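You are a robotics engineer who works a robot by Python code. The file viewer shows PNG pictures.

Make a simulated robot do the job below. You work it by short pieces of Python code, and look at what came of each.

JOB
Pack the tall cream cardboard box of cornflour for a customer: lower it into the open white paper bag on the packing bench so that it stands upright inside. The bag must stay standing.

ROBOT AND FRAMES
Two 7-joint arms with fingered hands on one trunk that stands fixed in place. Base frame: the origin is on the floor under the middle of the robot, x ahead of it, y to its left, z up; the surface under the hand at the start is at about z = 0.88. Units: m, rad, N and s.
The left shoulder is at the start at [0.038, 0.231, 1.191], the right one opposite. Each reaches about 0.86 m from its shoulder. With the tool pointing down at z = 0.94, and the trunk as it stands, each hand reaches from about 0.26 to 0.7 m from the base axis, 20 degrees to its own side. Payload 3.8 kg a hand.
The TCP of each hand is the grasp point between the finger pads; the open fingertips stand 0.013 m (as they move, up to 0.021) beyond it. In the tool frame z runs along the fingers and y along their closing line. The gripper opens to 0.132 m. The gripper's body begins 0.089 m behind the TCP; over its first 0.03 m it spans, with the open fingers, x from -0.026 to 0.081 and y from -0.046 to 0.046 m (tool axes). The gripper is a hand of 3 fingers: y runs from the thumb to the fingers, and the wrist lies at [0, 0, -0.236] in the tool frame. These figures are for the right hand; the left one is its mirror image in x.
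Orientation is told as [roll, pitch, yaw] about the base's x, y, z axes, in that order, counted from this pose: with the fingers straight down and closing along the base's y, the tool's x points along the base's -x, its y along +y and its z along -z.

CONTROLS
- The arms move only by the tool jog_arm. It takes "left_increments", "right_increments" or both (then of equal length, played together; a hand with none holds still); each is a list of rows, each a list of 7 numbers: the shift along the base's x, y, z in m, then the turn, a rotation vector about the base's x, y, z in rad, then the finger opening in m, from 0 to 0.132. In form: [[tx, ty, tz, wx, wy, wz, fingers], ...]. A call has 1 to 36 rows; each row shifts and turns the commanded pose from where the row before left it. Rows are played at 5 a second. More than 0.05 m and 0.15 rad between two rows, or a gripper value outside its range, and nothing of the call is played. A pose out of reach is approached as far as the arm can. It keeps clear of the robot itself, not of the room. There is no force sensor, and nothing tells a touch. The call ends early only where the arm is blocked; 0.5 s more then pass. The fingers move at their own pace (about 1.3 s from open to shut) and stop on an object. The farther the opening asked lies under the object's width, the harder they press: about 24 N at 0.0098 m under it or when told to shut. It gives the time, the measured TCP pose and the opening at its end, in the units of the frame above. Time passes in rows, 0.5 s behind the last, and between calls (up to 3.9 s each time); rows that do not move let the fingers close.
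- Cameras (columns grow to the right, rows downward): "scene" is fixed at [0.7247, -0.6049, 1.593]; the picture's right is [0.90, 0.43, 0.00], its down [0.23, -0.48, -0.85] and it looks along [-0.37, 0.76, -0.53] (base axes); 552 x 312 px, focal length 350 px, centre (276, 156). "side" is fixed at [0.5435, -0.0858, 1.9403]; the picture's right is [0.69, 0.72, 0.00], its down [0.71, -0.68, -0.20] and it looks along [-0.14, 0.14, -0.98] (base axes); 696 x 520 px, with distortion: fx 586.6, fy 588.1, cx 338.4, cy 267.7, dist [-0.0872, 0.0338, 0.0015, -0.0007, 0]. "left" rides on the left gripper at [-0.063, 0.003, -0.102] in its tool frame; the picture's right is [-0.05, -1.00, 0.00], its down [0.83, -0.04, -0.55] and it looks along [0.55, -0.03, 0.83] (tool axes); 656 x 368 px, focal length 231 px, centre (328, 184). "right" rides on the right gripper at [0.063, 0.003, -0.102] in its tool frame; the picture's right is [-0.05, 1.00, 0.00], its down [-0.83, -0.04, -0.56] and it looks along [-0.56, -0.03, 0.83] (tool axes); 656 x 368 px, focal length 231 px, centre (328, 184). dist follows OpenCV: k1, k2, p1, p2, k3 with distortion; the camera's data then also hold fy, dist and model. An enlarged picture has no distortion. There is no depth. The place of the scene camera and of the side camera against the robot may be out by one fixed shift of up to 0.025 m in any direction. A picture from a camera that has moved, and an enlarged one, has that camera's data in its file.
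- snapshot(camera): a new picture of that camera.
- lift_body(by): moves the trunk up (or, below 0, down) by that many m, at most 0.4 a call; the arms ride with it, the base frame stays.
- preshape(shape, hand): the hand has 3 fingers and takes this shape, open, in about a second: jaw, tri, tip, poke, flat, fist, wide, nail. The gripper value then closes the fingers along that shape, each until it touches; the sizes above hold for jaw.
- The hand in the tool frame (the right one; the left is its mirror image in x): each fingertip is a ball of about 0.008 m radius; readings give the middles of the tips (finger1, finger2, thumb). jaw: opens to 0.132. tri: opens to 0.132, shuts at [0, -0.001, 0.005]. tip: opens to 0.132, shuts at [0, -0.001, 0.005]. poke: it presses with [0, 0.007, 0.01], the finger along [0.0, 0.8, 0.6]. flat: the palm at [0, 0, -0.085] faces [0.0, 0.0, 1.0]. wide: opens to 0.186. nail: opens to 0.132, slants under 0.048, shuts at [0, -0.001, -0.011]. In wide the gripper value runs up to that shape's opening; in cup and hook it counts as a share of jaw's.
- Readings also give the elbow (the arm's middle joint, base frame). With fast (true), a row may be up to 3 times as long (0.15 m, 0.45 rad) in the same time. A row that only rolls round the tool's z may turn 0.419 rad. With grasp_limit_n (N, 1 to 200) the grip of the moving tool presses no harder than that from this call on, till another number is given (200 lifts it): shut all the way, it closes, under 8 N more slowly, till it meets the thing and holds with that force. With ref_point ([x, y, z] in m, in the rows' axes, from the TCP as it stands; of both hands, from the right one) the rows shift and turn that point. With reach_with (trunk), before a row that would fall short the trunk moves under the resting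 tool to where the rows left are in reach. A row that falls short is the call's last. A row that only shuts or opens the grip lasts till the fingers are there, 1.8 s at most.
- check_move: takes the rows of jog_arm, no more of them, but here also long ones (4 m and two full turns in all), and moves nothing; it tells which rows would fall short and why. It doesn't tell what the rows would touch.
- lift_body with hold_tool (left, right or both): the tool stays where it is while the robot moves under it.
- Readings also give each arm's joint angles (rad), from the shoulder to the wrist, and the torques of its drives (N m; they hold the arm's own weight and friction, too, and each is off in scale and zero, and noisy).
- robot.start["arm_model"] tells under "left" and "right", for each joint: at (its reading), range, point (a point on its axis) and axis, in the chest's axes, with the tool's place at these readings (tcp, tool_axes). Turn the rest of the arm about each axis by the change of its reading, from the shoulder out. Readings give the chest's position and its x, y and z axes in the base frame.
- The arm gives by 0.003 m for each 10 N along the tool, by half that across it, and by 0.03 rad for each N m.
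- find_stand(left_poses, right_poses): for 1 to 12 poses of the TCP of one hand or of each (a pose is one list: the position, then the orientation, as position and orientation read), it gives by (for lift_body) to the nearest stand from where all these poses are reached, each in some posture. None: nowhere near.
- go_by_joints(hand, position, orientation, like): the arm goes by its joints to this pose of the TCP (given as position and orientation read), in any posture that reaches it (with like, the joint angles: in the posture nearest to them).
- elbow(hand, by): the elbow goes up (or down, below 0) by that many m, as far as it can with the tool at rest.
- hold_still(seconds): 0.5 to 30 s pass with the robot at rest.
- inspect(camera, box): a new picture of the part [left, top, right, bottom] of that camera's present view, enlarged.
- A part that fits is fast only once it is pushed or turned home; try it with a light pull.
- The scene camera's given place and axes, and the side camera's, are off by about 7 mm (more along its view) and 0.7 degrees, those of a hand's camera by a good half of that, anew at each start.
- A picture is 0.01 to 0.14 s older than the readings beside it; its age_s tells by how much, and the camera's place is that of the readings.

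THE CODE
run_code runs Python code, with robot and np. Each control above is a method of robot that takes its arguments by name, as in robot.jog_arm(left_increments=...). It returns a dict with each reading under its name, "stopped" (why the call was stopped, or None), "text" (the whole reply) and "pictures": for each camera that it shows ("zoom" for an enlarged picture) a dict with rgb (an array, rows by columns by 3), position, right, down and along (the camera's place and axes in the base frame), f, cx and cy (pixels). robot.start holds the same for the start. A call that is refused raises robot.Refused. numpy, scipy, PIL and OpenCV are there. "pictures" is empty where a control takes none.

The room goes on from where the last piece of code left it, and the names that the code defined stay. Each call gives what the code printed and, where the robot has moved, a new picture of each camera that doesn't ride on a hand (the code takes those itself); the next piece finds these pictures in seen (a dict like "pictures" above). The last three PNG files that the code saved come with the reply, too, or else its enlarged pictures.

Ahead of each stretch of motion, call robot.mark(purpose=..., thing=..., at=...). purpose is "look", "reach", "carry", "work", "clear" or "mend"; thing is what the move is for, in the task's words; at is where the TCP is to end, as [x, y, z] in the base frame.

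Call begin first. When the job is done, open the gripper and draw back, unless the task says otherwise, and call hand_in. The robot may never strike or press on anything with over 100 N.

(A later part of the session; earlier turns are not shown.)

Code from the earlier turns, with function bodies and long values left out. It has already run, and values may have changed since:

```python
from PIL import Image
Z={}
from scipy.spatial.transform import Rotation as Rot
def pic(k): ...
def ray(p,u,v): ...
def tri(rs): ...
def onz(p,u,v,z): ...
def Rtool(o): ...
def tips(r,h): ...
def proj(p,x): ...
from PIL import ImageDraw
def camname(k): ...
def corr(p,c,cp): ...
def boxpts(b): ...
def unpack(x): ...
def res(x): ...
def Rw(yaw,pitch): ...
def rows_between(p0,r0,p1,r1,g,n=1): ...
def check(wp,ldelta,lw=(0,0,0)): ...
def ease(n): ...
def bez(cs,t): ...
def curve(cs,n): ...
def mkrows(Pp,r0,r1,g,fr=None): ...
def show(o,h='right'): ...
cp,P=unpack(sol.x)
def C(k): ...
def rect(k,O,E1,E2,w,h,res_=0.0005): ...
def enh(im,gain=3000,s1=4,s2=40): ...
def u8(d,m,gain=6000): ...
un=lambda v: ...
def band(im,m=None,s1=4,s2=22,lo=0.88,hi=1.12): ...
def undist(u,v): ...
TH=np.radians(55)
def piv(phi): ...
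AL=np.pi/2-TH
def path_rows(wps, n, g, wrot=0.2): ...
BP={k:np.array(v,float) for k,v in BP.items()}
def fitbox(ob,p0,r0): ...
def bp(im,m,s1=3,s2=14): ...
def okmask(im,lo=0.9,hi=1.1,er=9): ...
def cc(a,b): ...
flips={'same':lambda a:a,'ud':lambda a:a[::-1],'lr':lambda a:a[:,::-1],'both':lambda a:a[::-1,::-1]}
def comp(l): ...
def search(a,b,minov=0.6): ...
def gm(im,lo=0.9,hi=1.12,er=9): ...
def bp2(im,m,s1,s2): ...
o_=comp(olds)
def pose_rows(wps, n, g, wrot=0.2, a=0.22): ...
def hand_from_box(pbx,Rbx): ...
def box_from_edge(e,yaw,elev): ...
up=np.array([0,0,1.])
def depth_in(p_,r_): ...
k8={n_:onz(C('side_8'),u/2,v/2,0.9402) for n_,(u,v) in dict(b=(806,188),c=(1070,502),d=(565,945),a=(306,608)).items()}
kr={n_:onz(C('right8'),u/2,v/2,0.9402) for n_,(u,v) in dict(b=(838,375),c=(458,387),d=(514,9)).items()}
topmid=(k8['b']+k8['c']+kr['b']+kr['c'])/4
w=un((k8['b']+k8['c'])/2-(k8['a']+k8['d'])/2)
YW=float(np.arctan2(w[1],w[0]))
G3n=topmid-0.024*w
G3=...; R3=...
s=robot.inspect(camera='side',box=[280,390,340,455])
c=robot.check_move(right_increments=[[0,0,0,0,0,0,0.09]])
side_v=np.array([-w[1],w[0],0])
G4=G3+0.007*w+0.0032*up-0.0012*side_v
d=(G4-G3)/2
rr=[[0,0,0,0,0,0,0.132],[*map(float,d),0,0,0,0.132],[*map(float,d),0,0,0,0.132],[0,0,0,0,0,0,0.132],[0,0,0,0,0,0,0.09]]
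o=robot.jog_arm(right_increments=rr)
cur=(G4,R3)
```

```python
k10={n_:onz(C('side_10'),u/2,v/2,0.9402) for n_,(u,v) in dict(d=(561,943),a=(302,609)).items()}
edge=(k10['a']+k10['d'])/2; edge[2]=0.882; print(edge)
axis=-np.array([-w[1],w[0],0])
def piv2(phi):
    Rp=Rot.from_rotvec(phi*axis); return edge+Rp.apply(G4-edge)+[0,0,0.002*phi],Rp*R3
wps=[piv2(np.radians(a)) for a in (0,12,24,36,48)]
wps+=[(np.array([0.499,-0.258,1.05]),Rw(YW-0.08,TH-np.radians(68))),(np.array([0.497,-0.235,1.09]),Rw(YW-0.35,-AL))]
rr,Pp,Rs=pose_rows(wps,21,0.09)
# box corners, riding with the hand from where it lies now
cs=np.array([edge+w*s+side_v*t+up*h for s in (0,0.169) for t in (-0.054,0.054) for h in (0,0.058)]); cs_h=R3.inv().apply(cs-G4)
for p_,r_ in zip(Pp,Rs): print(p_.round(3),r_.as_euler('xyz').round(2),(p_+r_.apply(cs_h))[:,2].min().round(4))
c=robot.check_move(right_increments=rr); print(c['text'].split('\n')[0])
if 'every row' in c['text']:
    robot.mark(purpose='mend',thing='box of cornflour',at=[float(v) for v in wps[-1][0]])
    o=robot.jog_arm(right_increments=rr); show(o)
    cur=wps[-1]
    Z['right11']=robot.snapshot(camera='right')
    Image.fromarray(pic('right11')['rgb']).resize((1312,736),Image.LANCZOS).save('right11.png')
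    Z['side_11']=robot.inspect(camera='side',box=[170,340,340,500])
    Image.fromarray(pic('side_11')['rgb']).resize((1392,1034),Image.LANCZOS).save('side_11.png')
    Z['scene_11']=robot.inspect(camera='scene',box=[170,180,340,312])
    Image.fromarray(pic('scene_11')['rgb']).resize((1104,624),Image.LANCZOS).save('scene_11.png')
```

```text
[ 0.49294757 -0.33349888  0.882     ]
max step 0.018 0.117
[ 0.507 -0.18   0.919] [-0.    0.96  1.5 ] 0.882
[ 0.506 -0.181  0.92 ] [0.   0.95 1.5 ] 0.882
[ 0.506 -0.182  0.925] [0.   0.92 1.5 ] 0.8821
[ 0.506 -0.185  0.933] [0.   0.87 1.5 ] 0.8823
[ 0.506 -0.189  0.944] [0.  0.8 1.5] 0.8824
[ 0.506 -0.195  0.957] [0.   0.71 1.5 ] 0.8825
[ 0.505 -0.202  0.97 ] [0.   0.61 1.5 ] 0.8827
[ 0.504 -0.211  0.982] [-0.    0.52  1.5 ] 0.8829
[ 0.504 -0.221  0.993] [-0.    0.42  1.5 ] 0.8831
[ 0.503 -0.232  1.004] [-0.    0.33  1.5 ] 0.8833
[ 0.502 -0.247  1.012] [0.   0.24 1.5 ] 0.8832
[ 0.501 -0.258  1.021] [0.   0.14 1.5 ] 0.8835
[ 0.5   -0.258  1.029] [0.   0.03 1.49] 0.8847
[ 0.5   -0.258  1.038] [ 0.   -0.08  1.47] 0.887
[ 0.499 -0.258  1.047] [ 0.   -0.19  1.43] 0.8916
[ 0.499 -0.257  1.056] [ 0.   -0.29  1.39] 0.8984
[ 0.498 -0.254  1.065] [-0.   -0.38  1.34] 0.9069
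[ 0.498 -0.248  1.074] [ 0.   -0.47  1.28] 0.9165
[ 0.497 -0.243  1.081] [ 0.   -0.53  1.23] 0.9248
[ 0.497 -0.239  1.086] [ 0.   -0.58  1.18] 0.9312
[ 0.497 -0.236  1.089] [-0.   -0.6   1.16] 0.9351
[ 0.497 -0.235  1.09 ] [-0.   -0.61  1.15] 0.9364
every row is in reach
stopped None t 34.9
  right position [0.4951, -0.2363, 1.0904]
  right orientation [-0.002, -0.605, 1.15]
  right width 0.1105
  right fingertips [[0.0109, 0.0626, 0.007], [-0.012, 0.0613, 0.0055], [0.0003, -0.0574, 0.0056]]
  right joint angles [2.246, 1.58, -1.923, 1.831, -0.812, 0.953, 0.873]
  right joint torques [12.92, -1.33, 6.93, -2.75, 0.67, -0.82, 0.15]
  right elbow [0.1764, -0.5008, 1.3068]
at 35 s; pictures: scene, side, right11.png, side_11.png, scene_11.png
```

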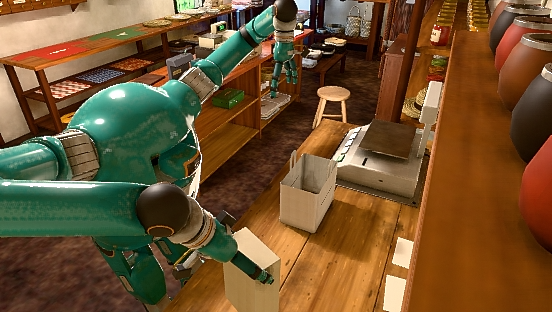

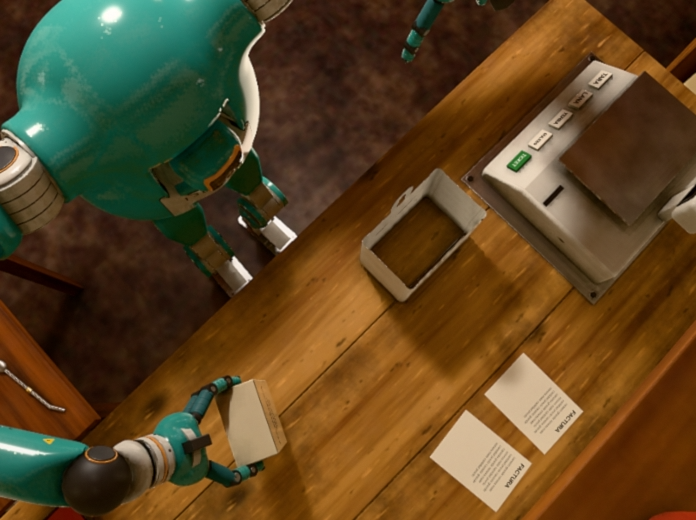

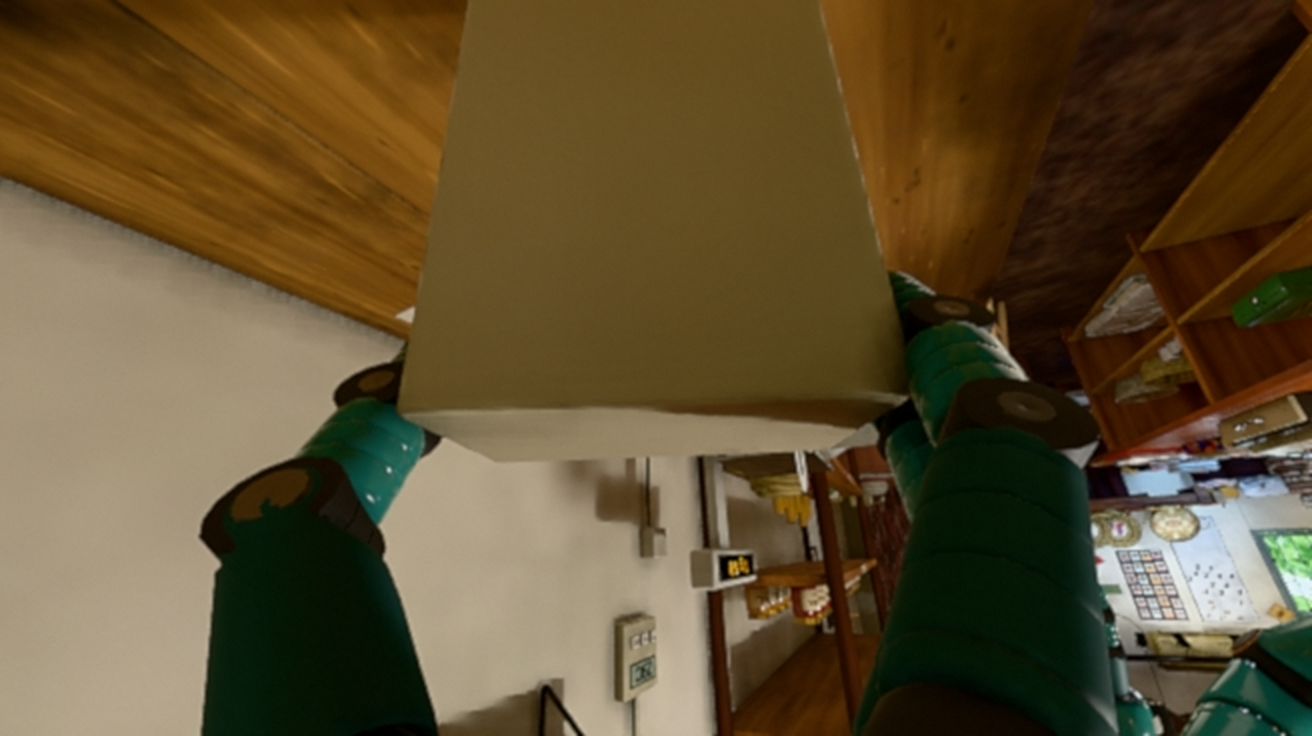

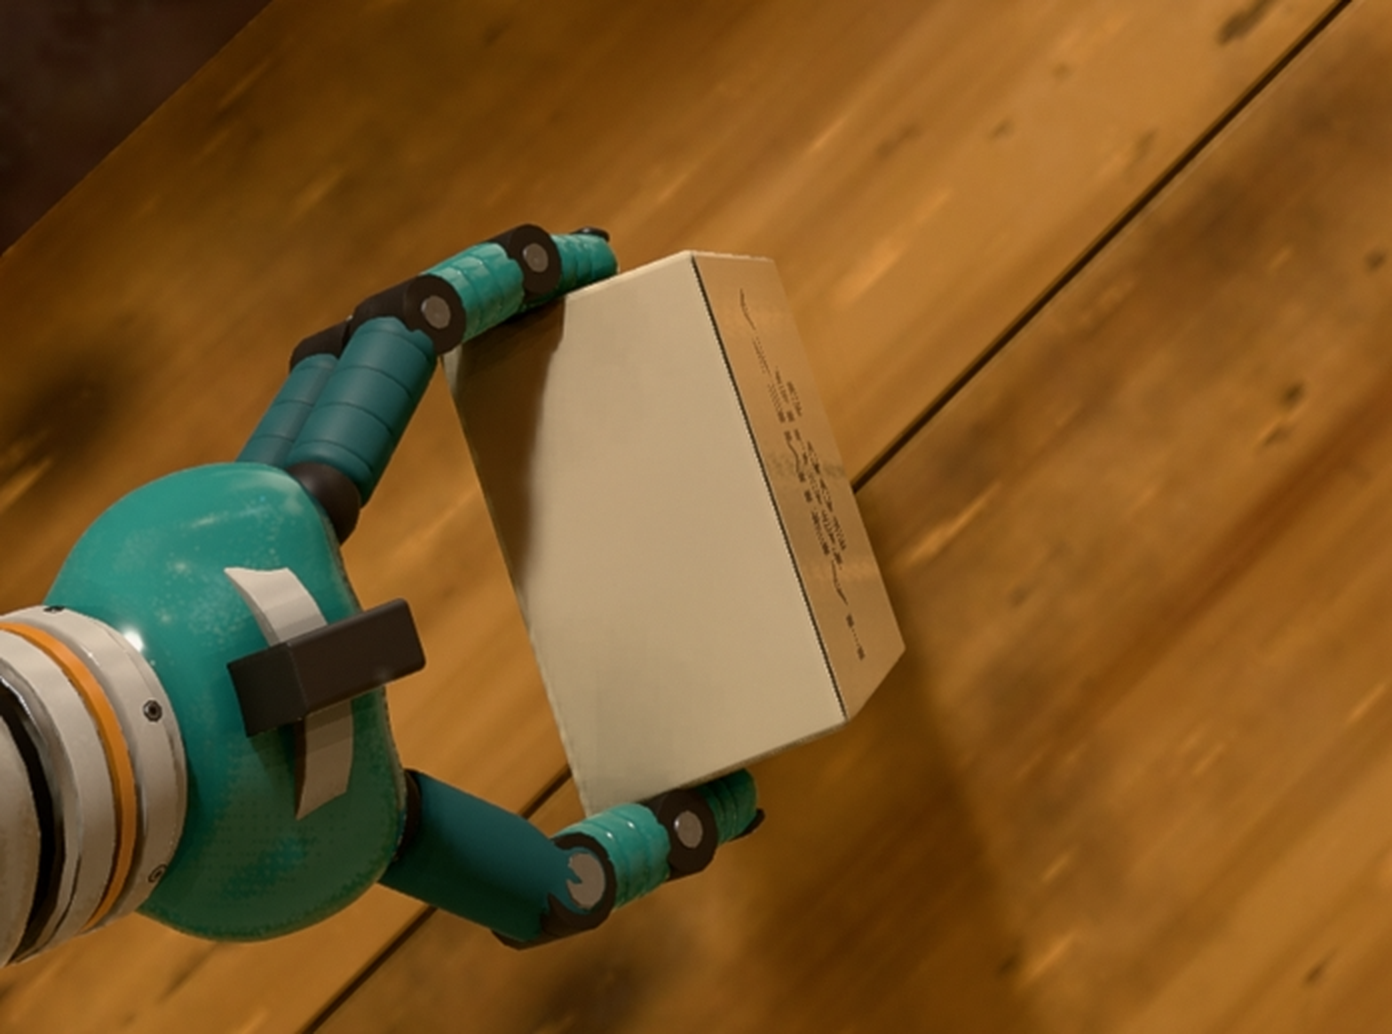

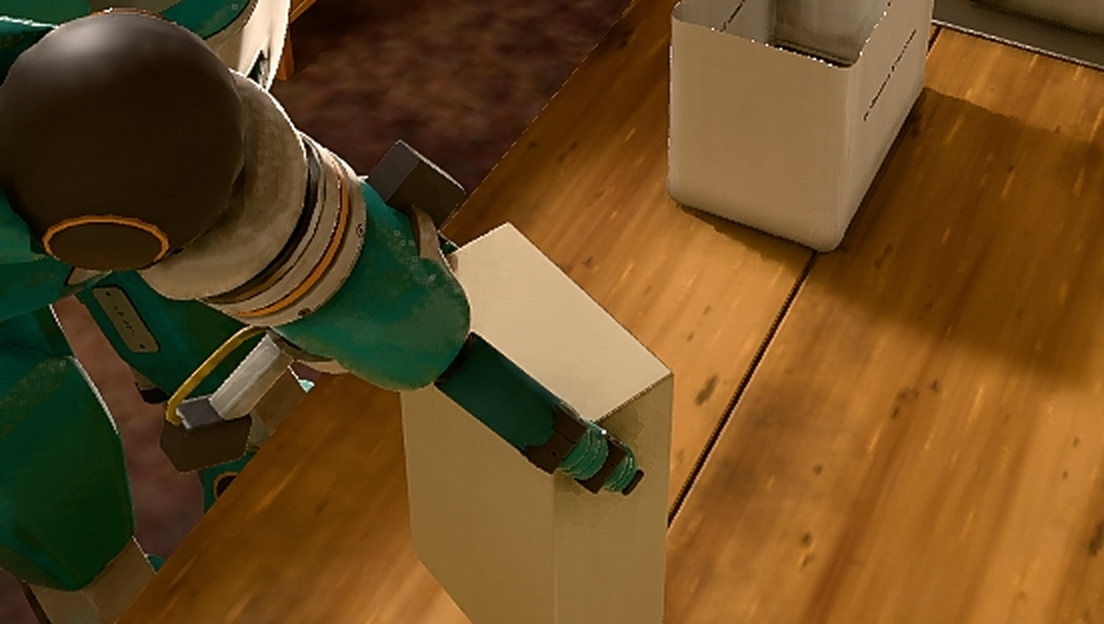

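```python
Rh=Rot.from_euler('xyz',o['right_orientation']); ph=np.array(o['right_position'])
pb,Rb=fitbox([('D','right11',398,415),('C','right11',497,462),('B','side_11',692,251),('C','side_11',846,724),('B0','side_11',774,259),('C0','side_11',905,649),('B','scene_11',508,222),('C','scene_11',674,373),('A0','scene_11',413,550)],ph,Rh*Rw(0,AL))
print(pb,Rb.as_euler('xyz'),'rel',(Rh.inv()*Rb).as_euler('xyz'),'TCP in box',Rb.inv().apply(ph-pb))
rel_p=Rh.inv().apply(pb-ph); rel_R=Rh.inv()*Rb
Z['side_lab']=robot.inspect(camera='side',box=[240,372,300,462])
im=rect('side_lab',pb+Rb.apply(BP['C']),Rb.apply([0,1,0]),Rb.apply([0,0,-1]),0.108,0.169,0.0003)
Image.fromarray(im.astype('uint8')).save('label.png')
im=rect('side_11',pb+Rb.apply(BP['A']),Rb.apply([1,0,0]),Rb.apply([0,-1,0]),0.058,0.108); m=np.zeros(im.shape[:2],bool); m[12:150,62:108]=1
n3=bp2(im,m,3,16); print('top texture',{n_:cc(o_,(f(n3[0]),f(n3[1]))) for n_,f in flips.items()})
# the bag and its handles, once more
Z['side_bag3']=robot.inspect(camera='side',box=[350,160,495,310]); Z['scene_bag3']=robot.inspect(camera='scene',box=[260,143,370,205])
im=Image.fromarray(pic('side_bag3')['rgb']).resize((1392,1034),Image.LANCZOS); d=ImageDraw.Draw(im)
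for n_ in ['P1','P2','P3','P4','H1']:
    u,v=proj(C('side_bag3'),P[n_])*2; d.ellipse([u-4,v-4,u+4,v+4],outline='red')
im.save('side_bag3.png')
for nm,(u,v) in dict(h1a=(298,290),h1b=(358,205),h1top=(350,70),h1l=(308,150)).items():
    o1,d1=ray(C('scene_bag2'),u/2,v/2); print(nm,(o1+d1*(0.4145-o1[0])/d1[0]).round(3))
for nm,(u,v) in dict(h2a=(665,385),h2b=(718,295),h2top=(723,164)).items():
    o1,d1=ray(C('scene_bag2'),u/2,v/2); print(nm,(o1+d1*(0.523-o1[0])/d1[0]).round(3))
```

```text
res [ 0.1  0.7 -0.3  0.8  0.5 -1.   0.6  0.   0.1 -1.8 -0.1 -0.2 -0.2  0.8
 -0.8  1.9  0.2  1.3]
[ 0.49663863 -0.22638955  1.10612359] [0.00429467 0.01606225 1.13781112] rel [-0.0017704   0.62103885 -0.0135546 ] TCP in box [-0.00938768 -0.00282977 -0.01586441]
top texture {'same': 0.62, 'ud': -0.33, 'lr': -0.23, 'both': 0.13}
h1a [0.414 0.154 1.022]
h1b [0.414 0.198 1.026]
h1top [0.414 0.188 1.078]
h1l [0.414 0.158 1.068]
h2a [0.523 0.164 1.016]
h2b [0.523 0.212 1.017]
h2top [0.523 0.202 1.068]
at 35 s; pictures: label.png, side_bag3.png
```

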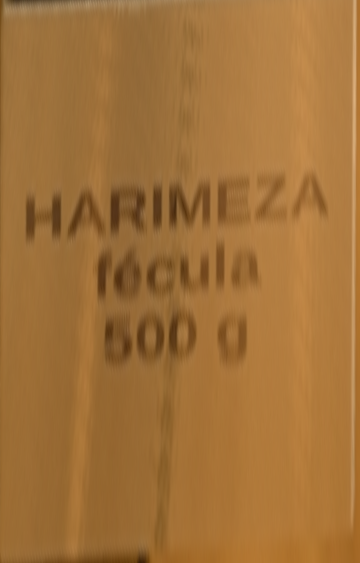

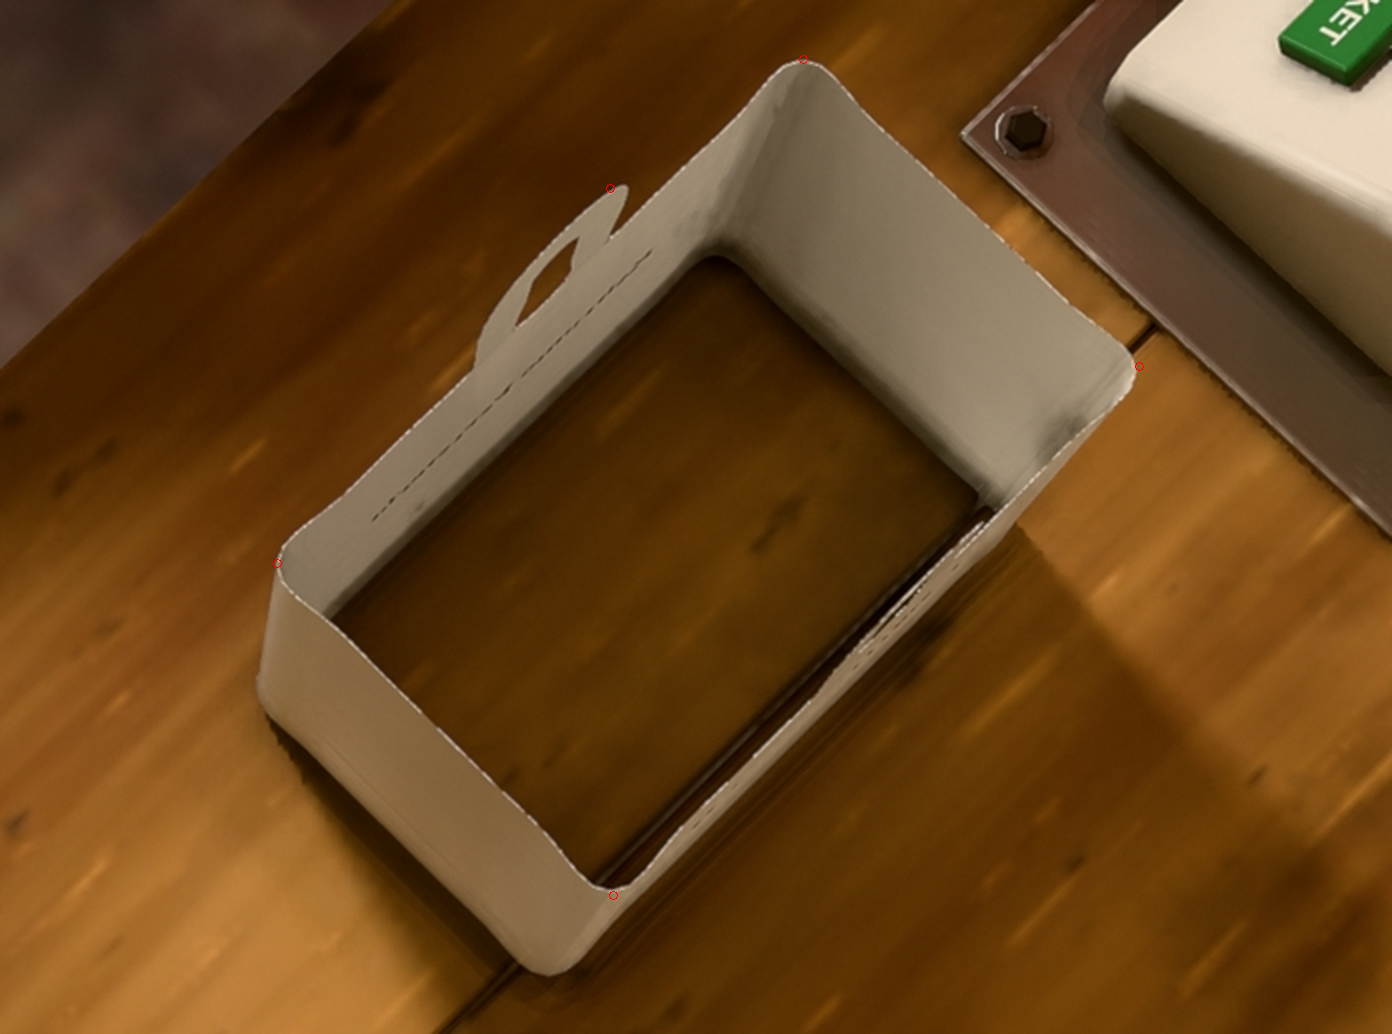

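```python
for nm,(u,v) in dict(near1=(400,445),near2=(700,152),far1=(730,780),far2=(1040,470),endlo=(440,728),endhi=(975,213)).items(): print(nm,onz(C('side_bag3'),u/2,v/2,1.023).round(4))
BC=np.array([0.4695,0.1785]); Rbag=Rw(0.0,0)
over=hand_from_box(np.r_[BC,1.26],Rbag); print(over[0],over[1].as_euler('xyz'))
pt=over[1].as_euler('xyz')[1]
wps=[cur,(np.array([0.488,-0.15,1.175]),Rw(0.78,pt)),(np.array([0.470,0.0,1.236]),Rw(0.25,pt)),(over[0]+[0.001,-0.07,0.001],Rw(0.05,pt)),over]
rr,Pp,Rs=pose_rows(wps,21,0.09,a=0.28)
for p_,r_ in zip(Pp,Rs):
    cs=np.array([p_+r_.apply(rel_p+rel_R.apply(BP[k])) for k in BP]); print(p_.round(3),'front y',cs[:,1].max().round(3),'low',cs[:,2].min().round(3))
down=[[0,0,-0.035,0,0,0,0.09]]*6
c=robot.check_move(right_increments=rr+down); print(c['text'].split('\n')[0])
if 'every row' in c['text']:
    robot.mark(purpose='carry',thing='box of cornflour',at=[float(v) for v in over[0]])
    o=robot.jog_arm(right_increments=rr); show(o)
    cur=over
    Z['right12']=robot.snapshot(camera='right')
    Image.fromarray(pic('right12')['rgb']).resize((1312,736),Image.LANCZOS).save('right12.png')
    Z['side_12']=robot.inspect(camera='side',box=[320,110,530,320])
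    Image.fromarray(pic('side_12')['rgb']).resize((1392,1034),Image.LANCZOS).save('side_12.png')
    Z['scene_12']=robot.inspect(camera='scene',box=[230,60,400,240])
    Image.fromarray(pic('scene_12')['rgb']).resize((1104,624),Image.LANCZOS).save('scene_12.png')
```

```text
near1 [0.4143 0.1298 1.023 ]
near2 [0.4135 0.233  1.023 ]
far1 [0.5251 0.1272 1.023 ]
far2 [0.5248 0.2335 1.023 ]
endlo [0.469  0.0878 1.023 ]
endhi [0.4704 0.269  1.023 ]
[0.46011232 0.17567023 1.24413559] [-0.00752091 -0.62100151  0.01539979]
max step 0.033 0.1
[ 0.497 -0.235  1.09 ] front y -0.176 low 0.936
[ 0.497 -0.233  1.092] front y -0.174 low 0.938
[ 0.496 -0.229  1.098] front y -0.169 low 0.945
[ 0.496 -0.221  1.109] front y -0.16 low 0.955
[ 0.494 -0.209  1.123] front y -0.146 low 0.969
[ 0.493 -0.194  1.139] front y -0.129 low 0.986
[ 0.491 -0.174  1.158] front y -0.107 low 1.004
[ 0.488 -0.151  1.174] front y -0.083 low 1.021
[ 0.485 -0.127  1.188] front y -0.058 low 1.035
[ 0.482 -0.102  1.202] front y -0.033 low 1.049
[ 0.479 -0.076  1.214] front y -0.007 low 1.061
[ 0.475 -0.049  1.224] front y 0.019 low 1.071
[ 0.472 -0.02   1.232] front y 0.046 low 1.079
[0.469 0.009 1.237] front y 0.073 low 1.084
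[0.466 0.04  1.241] front y 0.102 low 1.088
[0.463 0.072 1.244] front y 0.133 low 1.091
[0.461 0.103 1.245] front y 0.162 low 1.092
[0.461 0.129 1.245] front y 0.187 low 1.092
[0.46  0.149 1.245] front y 0.207 low 1.092
[0.46  0.164 1.245] front y 0.221 low 1.091
[0.46  0.173 1.244] front y 0.23 low 1.091
[0.46  0.176 1.244] front y 0.232 low 1.091
every row is in reach
stopped None t 39.6
  right position [0.4599, 0.1749, 1.2449]
  right orientation [-0.009, -0.624, 0.019]
  right width 0.111
  right fingertips [[0.0109, 0.0626, 0.007], [-0.012, 0.0613, 0.0055], [0.0003, -0.0574, 0.0056]]
  right joint angles [2.782, 0.276, -1.758, 1.159, -1.119, 1.351, 2.92]
  right joint torques [12.99, 10.38, 2.56, -6.58, -1.06, -0.11, 0.04]
  right elbow [0.22, -0.109, 1.4298]
at 40 s; pictures: scene, side, right12.png, side_12.png, scene_12.png
```

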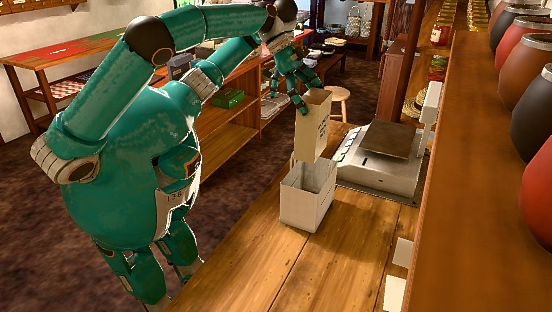

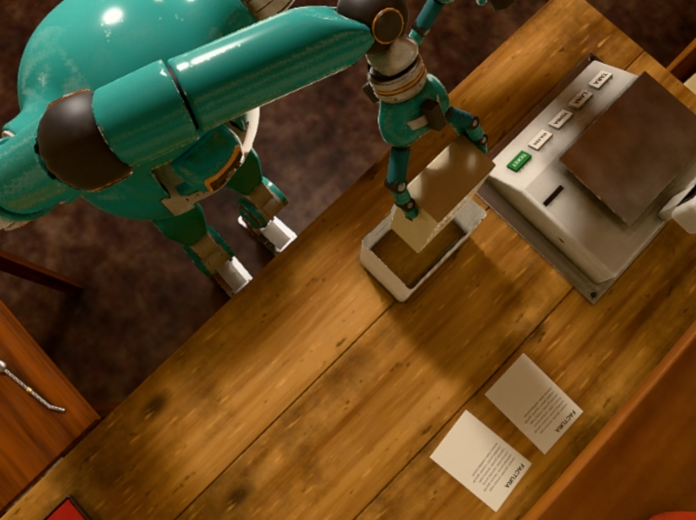

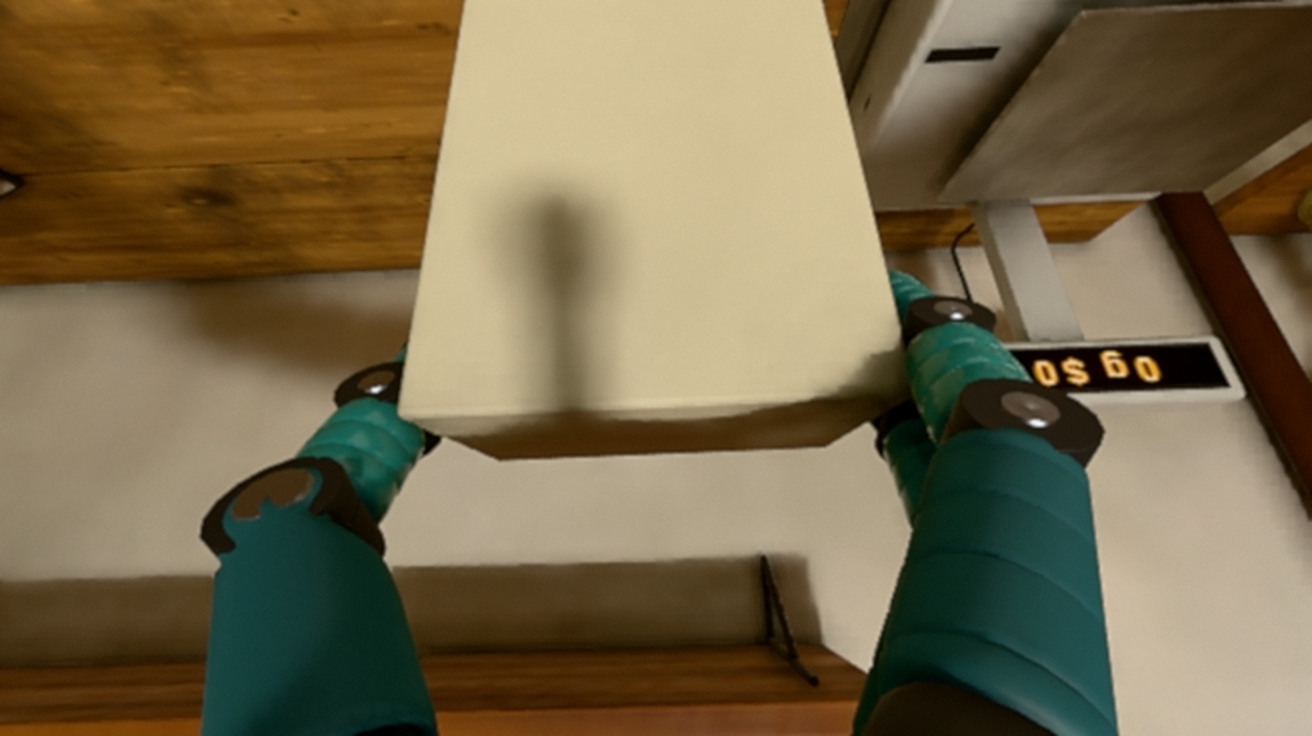

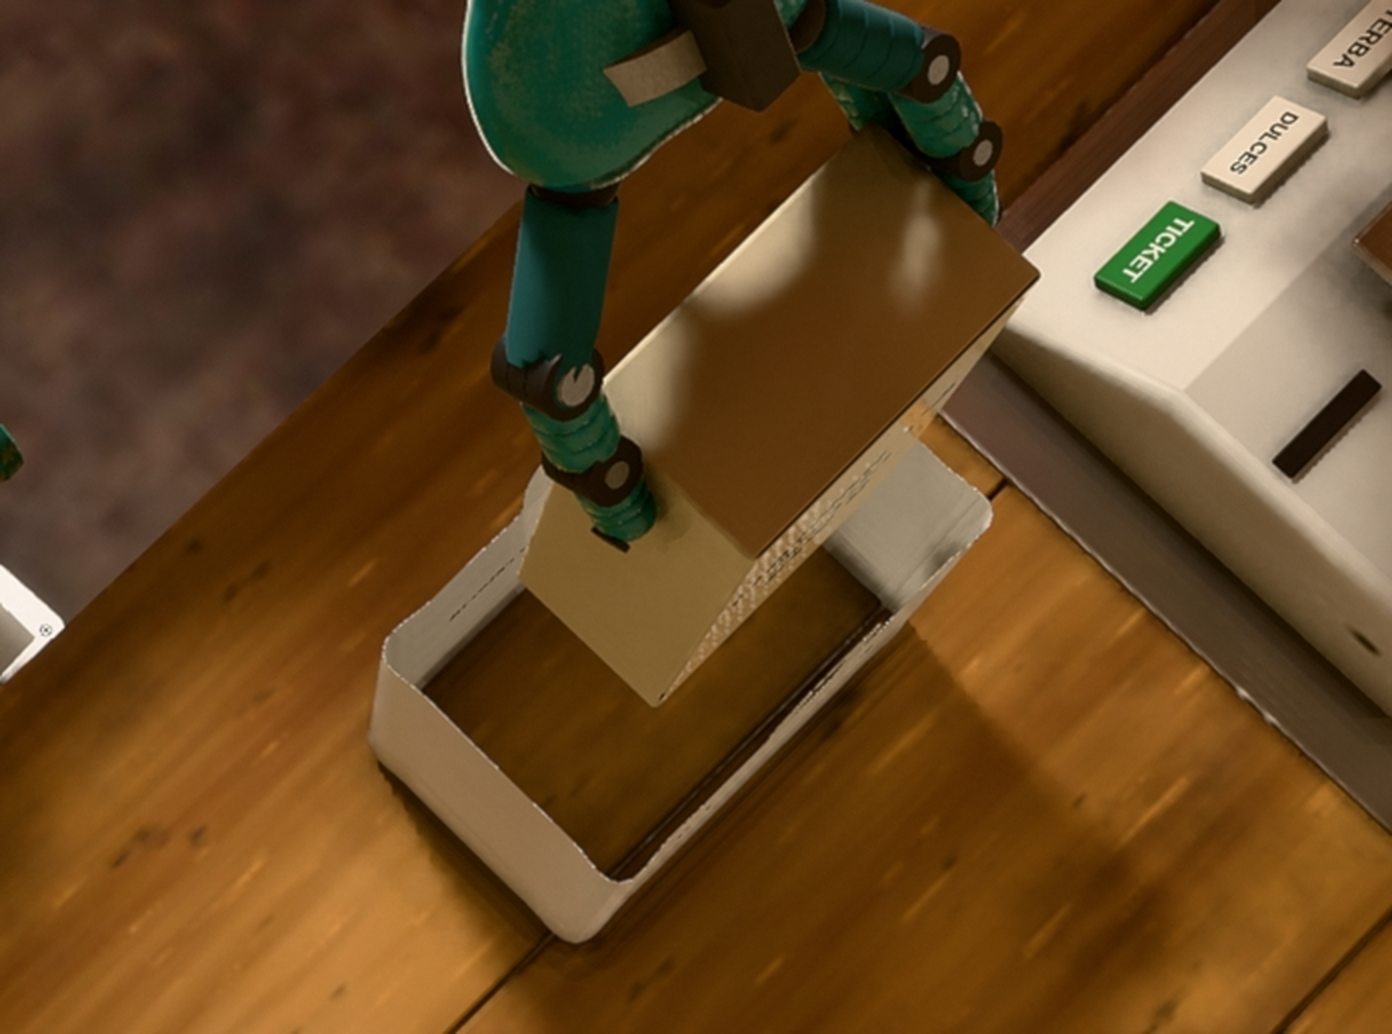

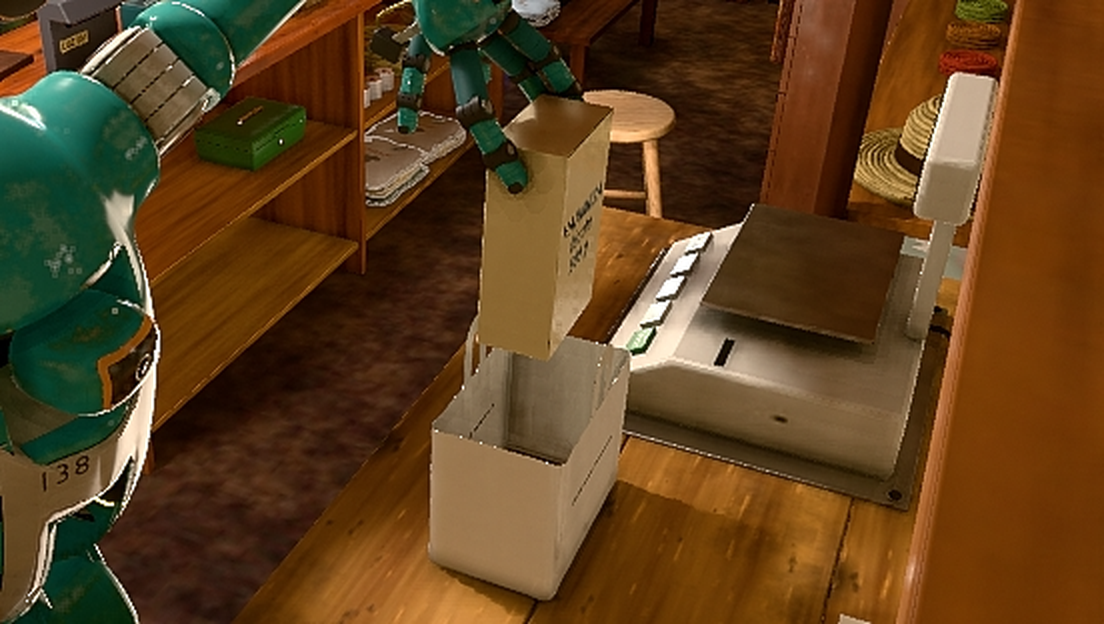

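```python
Rh=Rot.from_euler('xyz',o['right_orientation']); ph=np.array(o['right_position'])
pb,Rb=fitbox([('B','side_12',1041,272),('C','side_12',754,560),('C0','side_12',655,708),('D0','side_12',518,581),('B','scene_12',614,108),('C','scene_12',568,157),('A','scene_12',541,96),('C0','scene_12',549,360),('D0','scene_12',478,342),('B0','scene_12',591,299)],ph+Rh.apply(rel_p),Rh*rel_R)
print(pb,Rb.as_euler('xyz'),'expected',ph+Rh.apply(rel_p),(Rh*rel_R).as_euler('xyz'))
for k in ['A0','B0','C0','D0']: print(k,(pb+Rb.apply(BP[k])).round(4))
```

```text
res [ 1.8  0.   1.1  0.4  0.3  0.7  0.4 -0.4 -1.  -0.9 -0.9  0.1 -0.3 -1.6
 -1.1  1.6 -0.6  1.4  0.2  0.1]
[0.4684852  0.17742274 1.259181  ] [-0.01368929  0.01149379  0.0095276 ] expected [0.46923194 0.17777365 1.26078939] [-0.00115404 -0.00301714  0.00273953]
A0 [0.4369 0.2288 1.0898]
B0 [0.4951 0.2294 1.0891]
C0 [0.4962 0.1214 1.0906]
D0 [0.438  0.1208 1.0913]
at 40 s; pictures: none, as the robot has not moved
```

```python
place=np.array([cur[0][0]+0.002,cur[0][1]+0.002,1.0345])
steps=np.array([0.006,0.014,0.021,0.025,0.026,0.025,0.023,0.020,0.016,0.012,0.009,0.006,0.004,0.002]); steps*=(cur[0][2]-place[2])/steps.sum()
rr=[[0.0005 if i<4 else 0.,0.0005 if i<4 else 0.,-float(s),0,0,0,0.09] for i,s in enumerate(steps)]
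robot.mark(purpose='carry',thing='box of cornflour',at=[float(v) for v in place])
o=robot.jog_arm(right_increments=rr); show(o)
cur=(place,cur[1])
Z['right13']=robot.snapshot(camera='right')
Image.fromarray(pic('right13')['rgb']).resize((1312,736),Image.LANCZOS).save('right13.png')
Z['side_13']=robot.inspect(camera='side',box=[350,160,495,310])
Image.fromarray(pic('side_13')['rgb']).resize((1392,1034),Image.LANCZOS).save('side_13.png')
Z['scene_13']=robot.inspect(camera='scene',box=[250,125,365,240])
Image.fromarray(pic('scene_13')['rgb']).resize((1104,624),Image.LANCZOS).save('scene_13.png')
```

```text
stopped None t 42.8
  right position [0.4624, 0.177, 1.0362]
  right orientation [-0.015, -0.613, 0.022]
  right width 0.1114
  right fingertips [[0.012, 0.0638, 0.0066], [-0.012, 0.0613, 0.0055], [0.0003, -0.0574, 0.0056]]
  right joint angles [2.95, -0.086, -2.34, 1.456, -0.684, 0.634, 3.03]
  right joint torques [10.77, 12.44, -1.98, -5.22, -0.33, -0.11, 0.02]
  right elbow [0.1687, -0.0127, 1.3935]
at 43 s; pictures: scene, side, right13.png, side_13.png, scene_13.png
```

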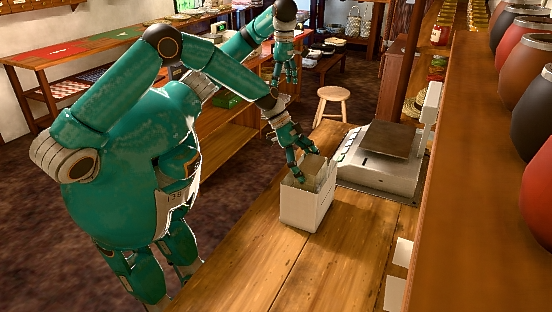

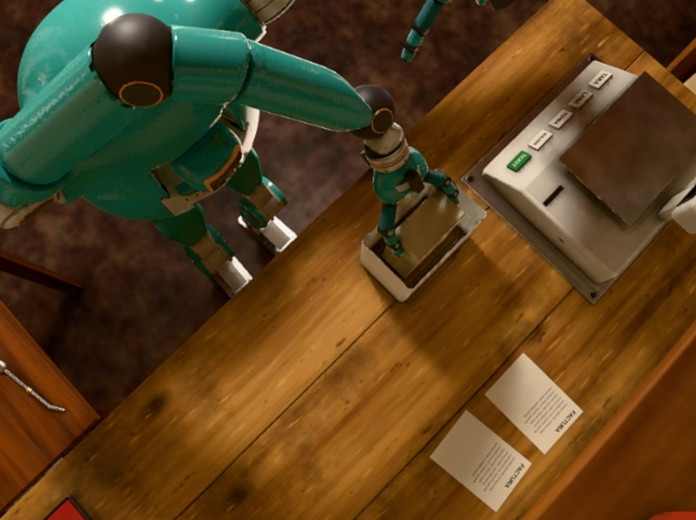

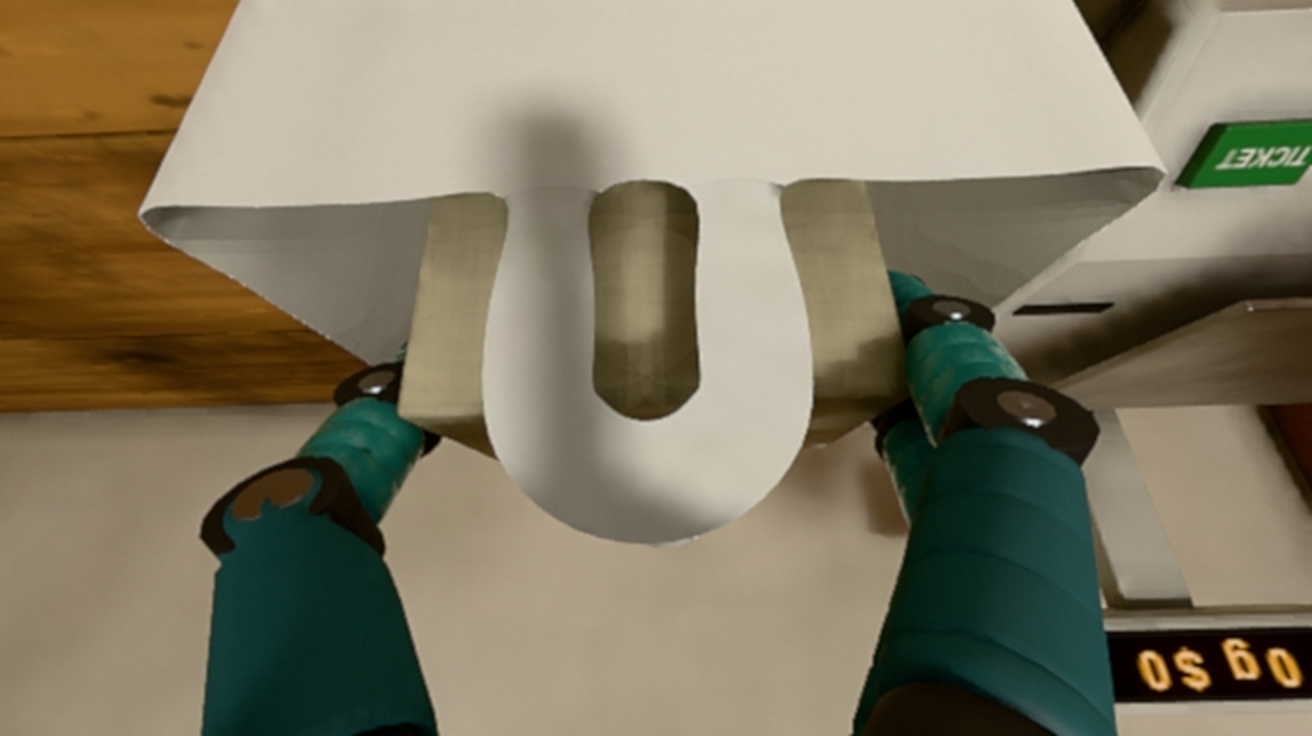

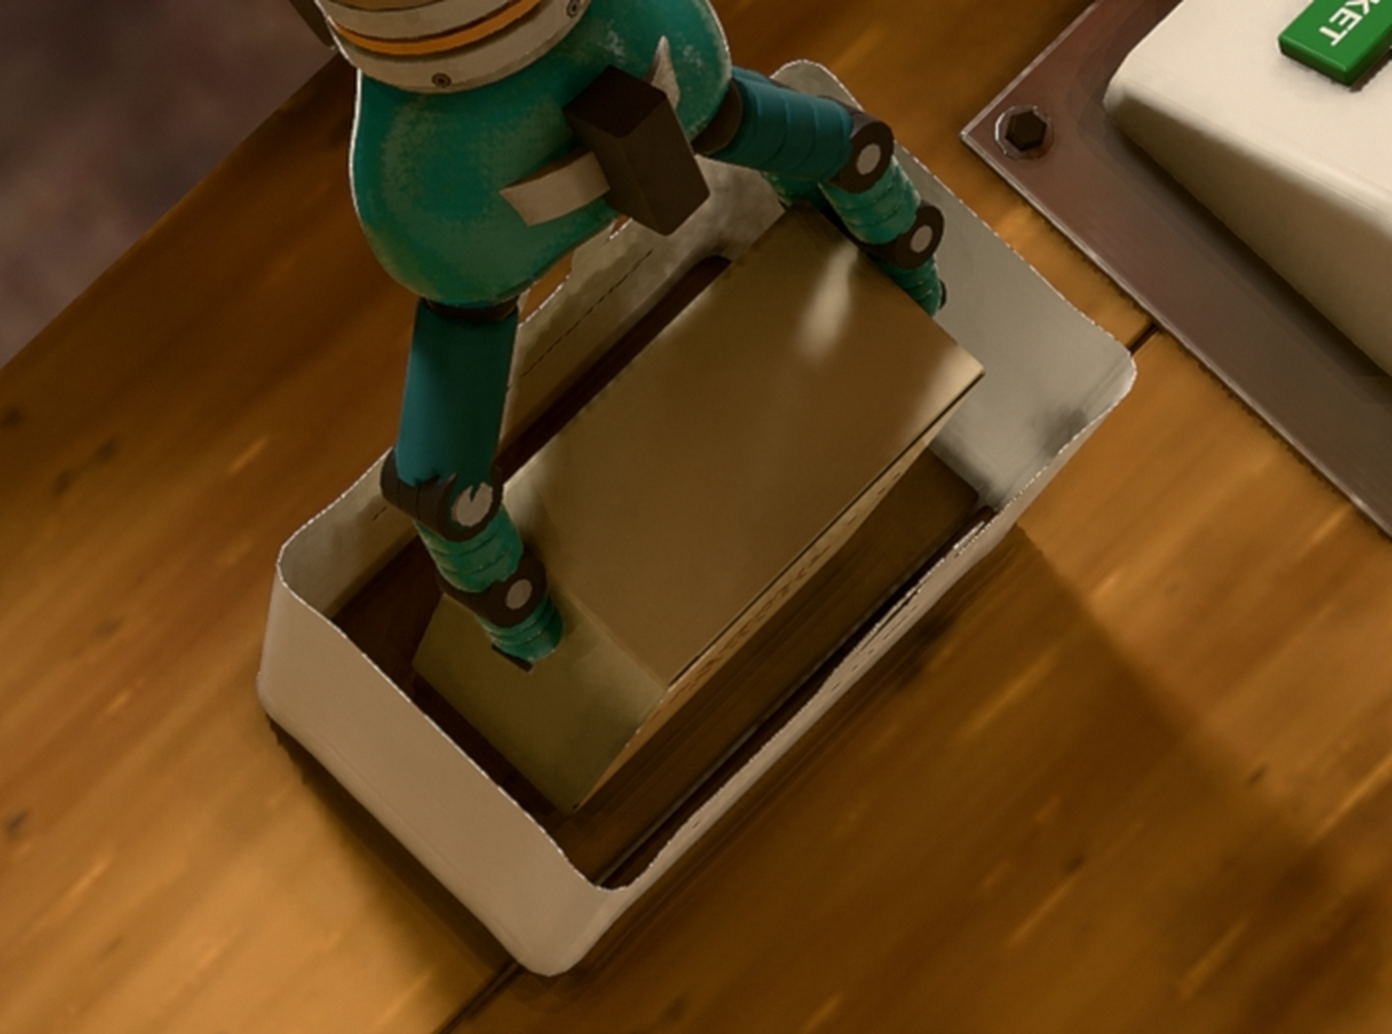

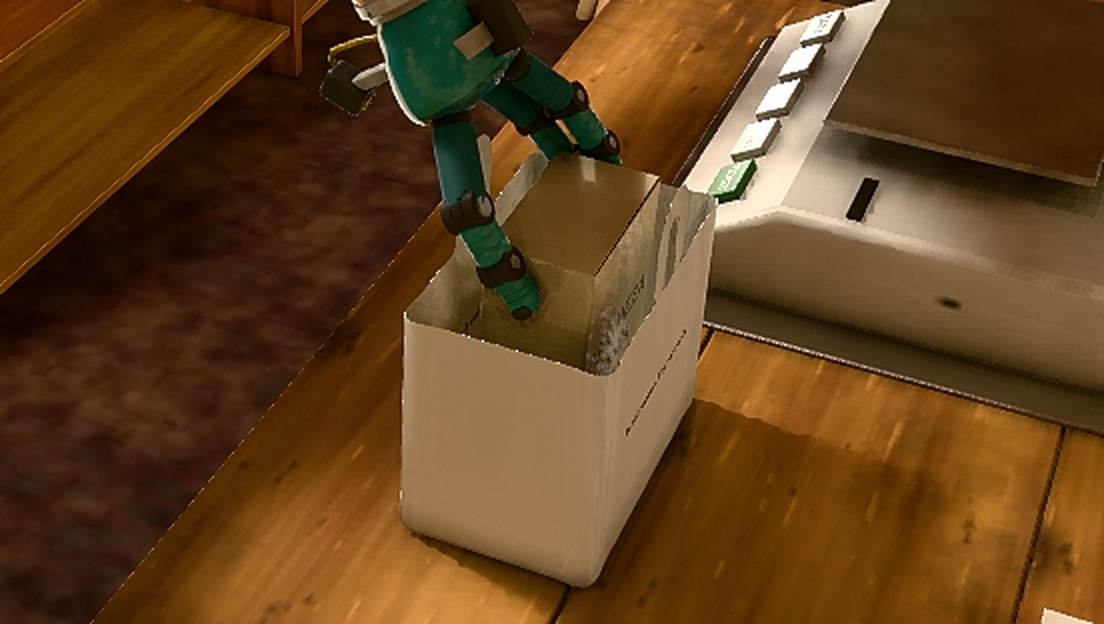

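```python
Rh=Rot.from_euler('xyz',o['right_orientation']); ph=np.array(o['right_position'])
pb,Rb=fitbox([('B','side_13',986,371),('C','side_13',667,690),('C0','side_13',572,815),('D0','side_13',412,664),('B','scene_13',661,177),('C','scene_13',595,276),('D','right13',398,416)],ph+Rh.apply(rel_p),Rh*rel_R)
print(pb,Rb.as_euler('xyz'))
for k in ['A0','B0','C0','D0']: print(k,(pb+Rb.apply(BP[k])).round(4))
away=place+[-0.04,-0.02,0.15]
wps=[cur,(place+[-0.014,0.001,0.03],cur[1]),(place+[-0.028,0.0,0.075],cur[1]),(away,Rw(0.12,pt))]
rr,Pp,Rs=pose_rows(wps,9,0.132,a=0.35)
print(robot.check_move(right_increments=[[0,0,0,0,0,0,0.132]]+rr)['text'])
```

```text
res [ 2.  -0.9  1.4 -0.7 -1.1  0.2  0.4  0.   0.6 -0.2  0.2  0.4 -1.5 -0.7]
[0.47258431 0.18043899 1.05121476] [-0.02040231  0.02448944  0.00481259]
A0 [0.4391 0.2308 0.8819]
B0 [0.4973 0.2311 0.8805]
C0 [0.4978 0.1231 0.8827]
D0 [0.4397 0.1228 0.8841]
max step 0.028 0.038
right hand would fall short: row 2, 4, 6 (row 2: joint 1, 7 at its end (1 is at the shoulder); short by 0.006 m and 0.017 rad; another posture of the arm reaches the last pose; with reach_with the robot looks for a place from which the rows are in reach)
right fingertips at the last pose, as now bent (base frame): [[0.408, 0.22, 1.172], [0.427, 0.219, 1.187], [0.432, 0.1, 1.18]]
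at 43 s; pictures: scene, side
```

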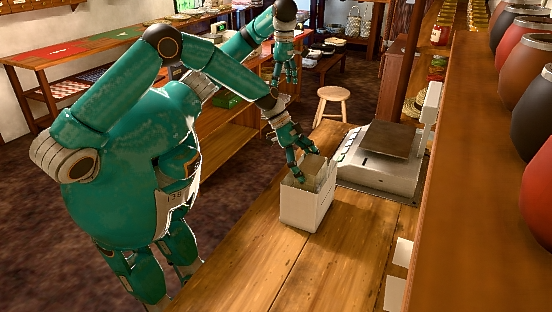

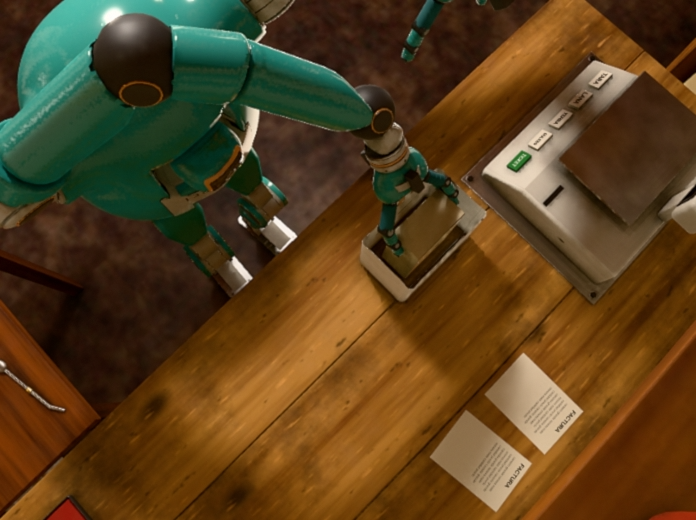

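```python
e=cur[1].as_euler('xyz'); print(e)
def Re(dr=0,dp=0,dy=0): return Rot.from_euler('xyz',e+[dr,dp,dy])
cands={
'up':[cur,(place+[0,0,0.06],cur[1]),(place+[0,0,0.15],cur[1])],
'up_yaw':[cur,(place+[0,0,0.03],Re(dy=0.02)),(place+[0,0,0.07],Re(dy=0.05)),(place+[0,-0.015,0.15],Re(dy=0.12))],
'up_pitch':[cur,(place+[0,0,0.03],Re(dp=0.03,dy=0.01)),(place+[0,0,0.07],Re(dp=0.06,dy=0.03)),(place+[0,-0.015,0.15],Re(dp=0.1,dy=0.1))],
}
RR={}
for k,wps in cands.items():
    RR[k]=[[0,0,0,0,0,0,0.132]]+pose_rows(wps,9,0.132,a=0.35)[0]
    print(k,robot.check_move(right_increments=RR[k])['text'].split('\n')[0])
```

```text
[-0.00752091 -0.62100151  0.01539979]
max step 0.026 0.0
up every row is in reach
max step 0.026 0.022
up_yaw every row is in reach
max step 0.026 0.025
up_pitch every row is in reach
at 43 s; pictures: scene, side
```

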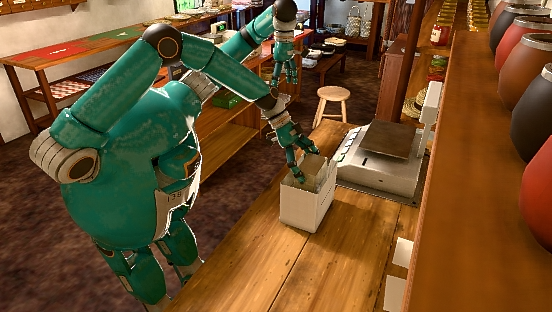

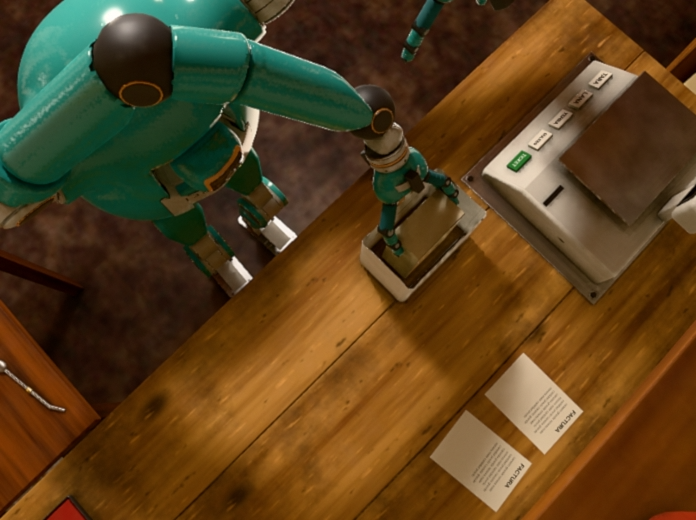

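```python
away=place+[0,-0.05,0.18]
wps=[cur,(place+[0,0.001,0.03],Re(dy=0.01)),(place+[0,0,0.085],Re(dy=0.04)),(away,Re(dy=0.15))]
rr=[[0,0,0,0,0,0,0.132]]+pose_rows(wps,11,0.132,a=0.4)[0]
c=robot.check_move(right_increments=rr); print(c['text'].split('\n')[0])
if 'every row' not in c['text']:
    rr=RR['up']; away=place+[0,0,0.15]
robot.mark(purpose='clear',thing='box of cornflour',at=[float(v) for v in away])
o=robot.jog_arm(right_increments=rr); show(o)
Z['side_14']=robot.inspect(camera='side',box=[350,160,495,310])
Image.fromarray(pic('side_14')['rgb']).resize((1392,1034),Image.LANCZOS).save('side_14.png')
Z['scene_14']=robot.inspect(camera='scene',box=[250,125,365,240])
Image.fromarray(pic('scene_14')['rgb']).resize((1104,624),Image.LANCZOS).save('scene_14.png')
Z['right14']=robot.snapshot(camera='right')
Image.fromarray(pic('right14')['rgb']).resize((1312,736),Image.LANCZOS).save('right14.png')
```

```text
max step 0.029 0.027
every row is in reach
stopped None t 46.5
  right position [0.4633, 0.1269, 1.2138]
  right orientation [-0.006, -0.618, 0.165]
  right width 0.1317
  right fingertips [[0.0122, 0.074, 0.0053], [-0.0121, 0.073, 0.0065], [0.0001, -0.0747, 0.0045]]
  right joint angles [2.944, 0.421, -2.058, 1.503, -0.913, 0.972, 2.782]
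  right joint torques [10.24, 6.58, 0.82, -5.76, -0.28, 0.01, 0.09]
  right elbow [0.1846, -0.151, 1.4668]
at 46 s; pictures: scene, side, side_14.png, scene_14.png, right14.png
```

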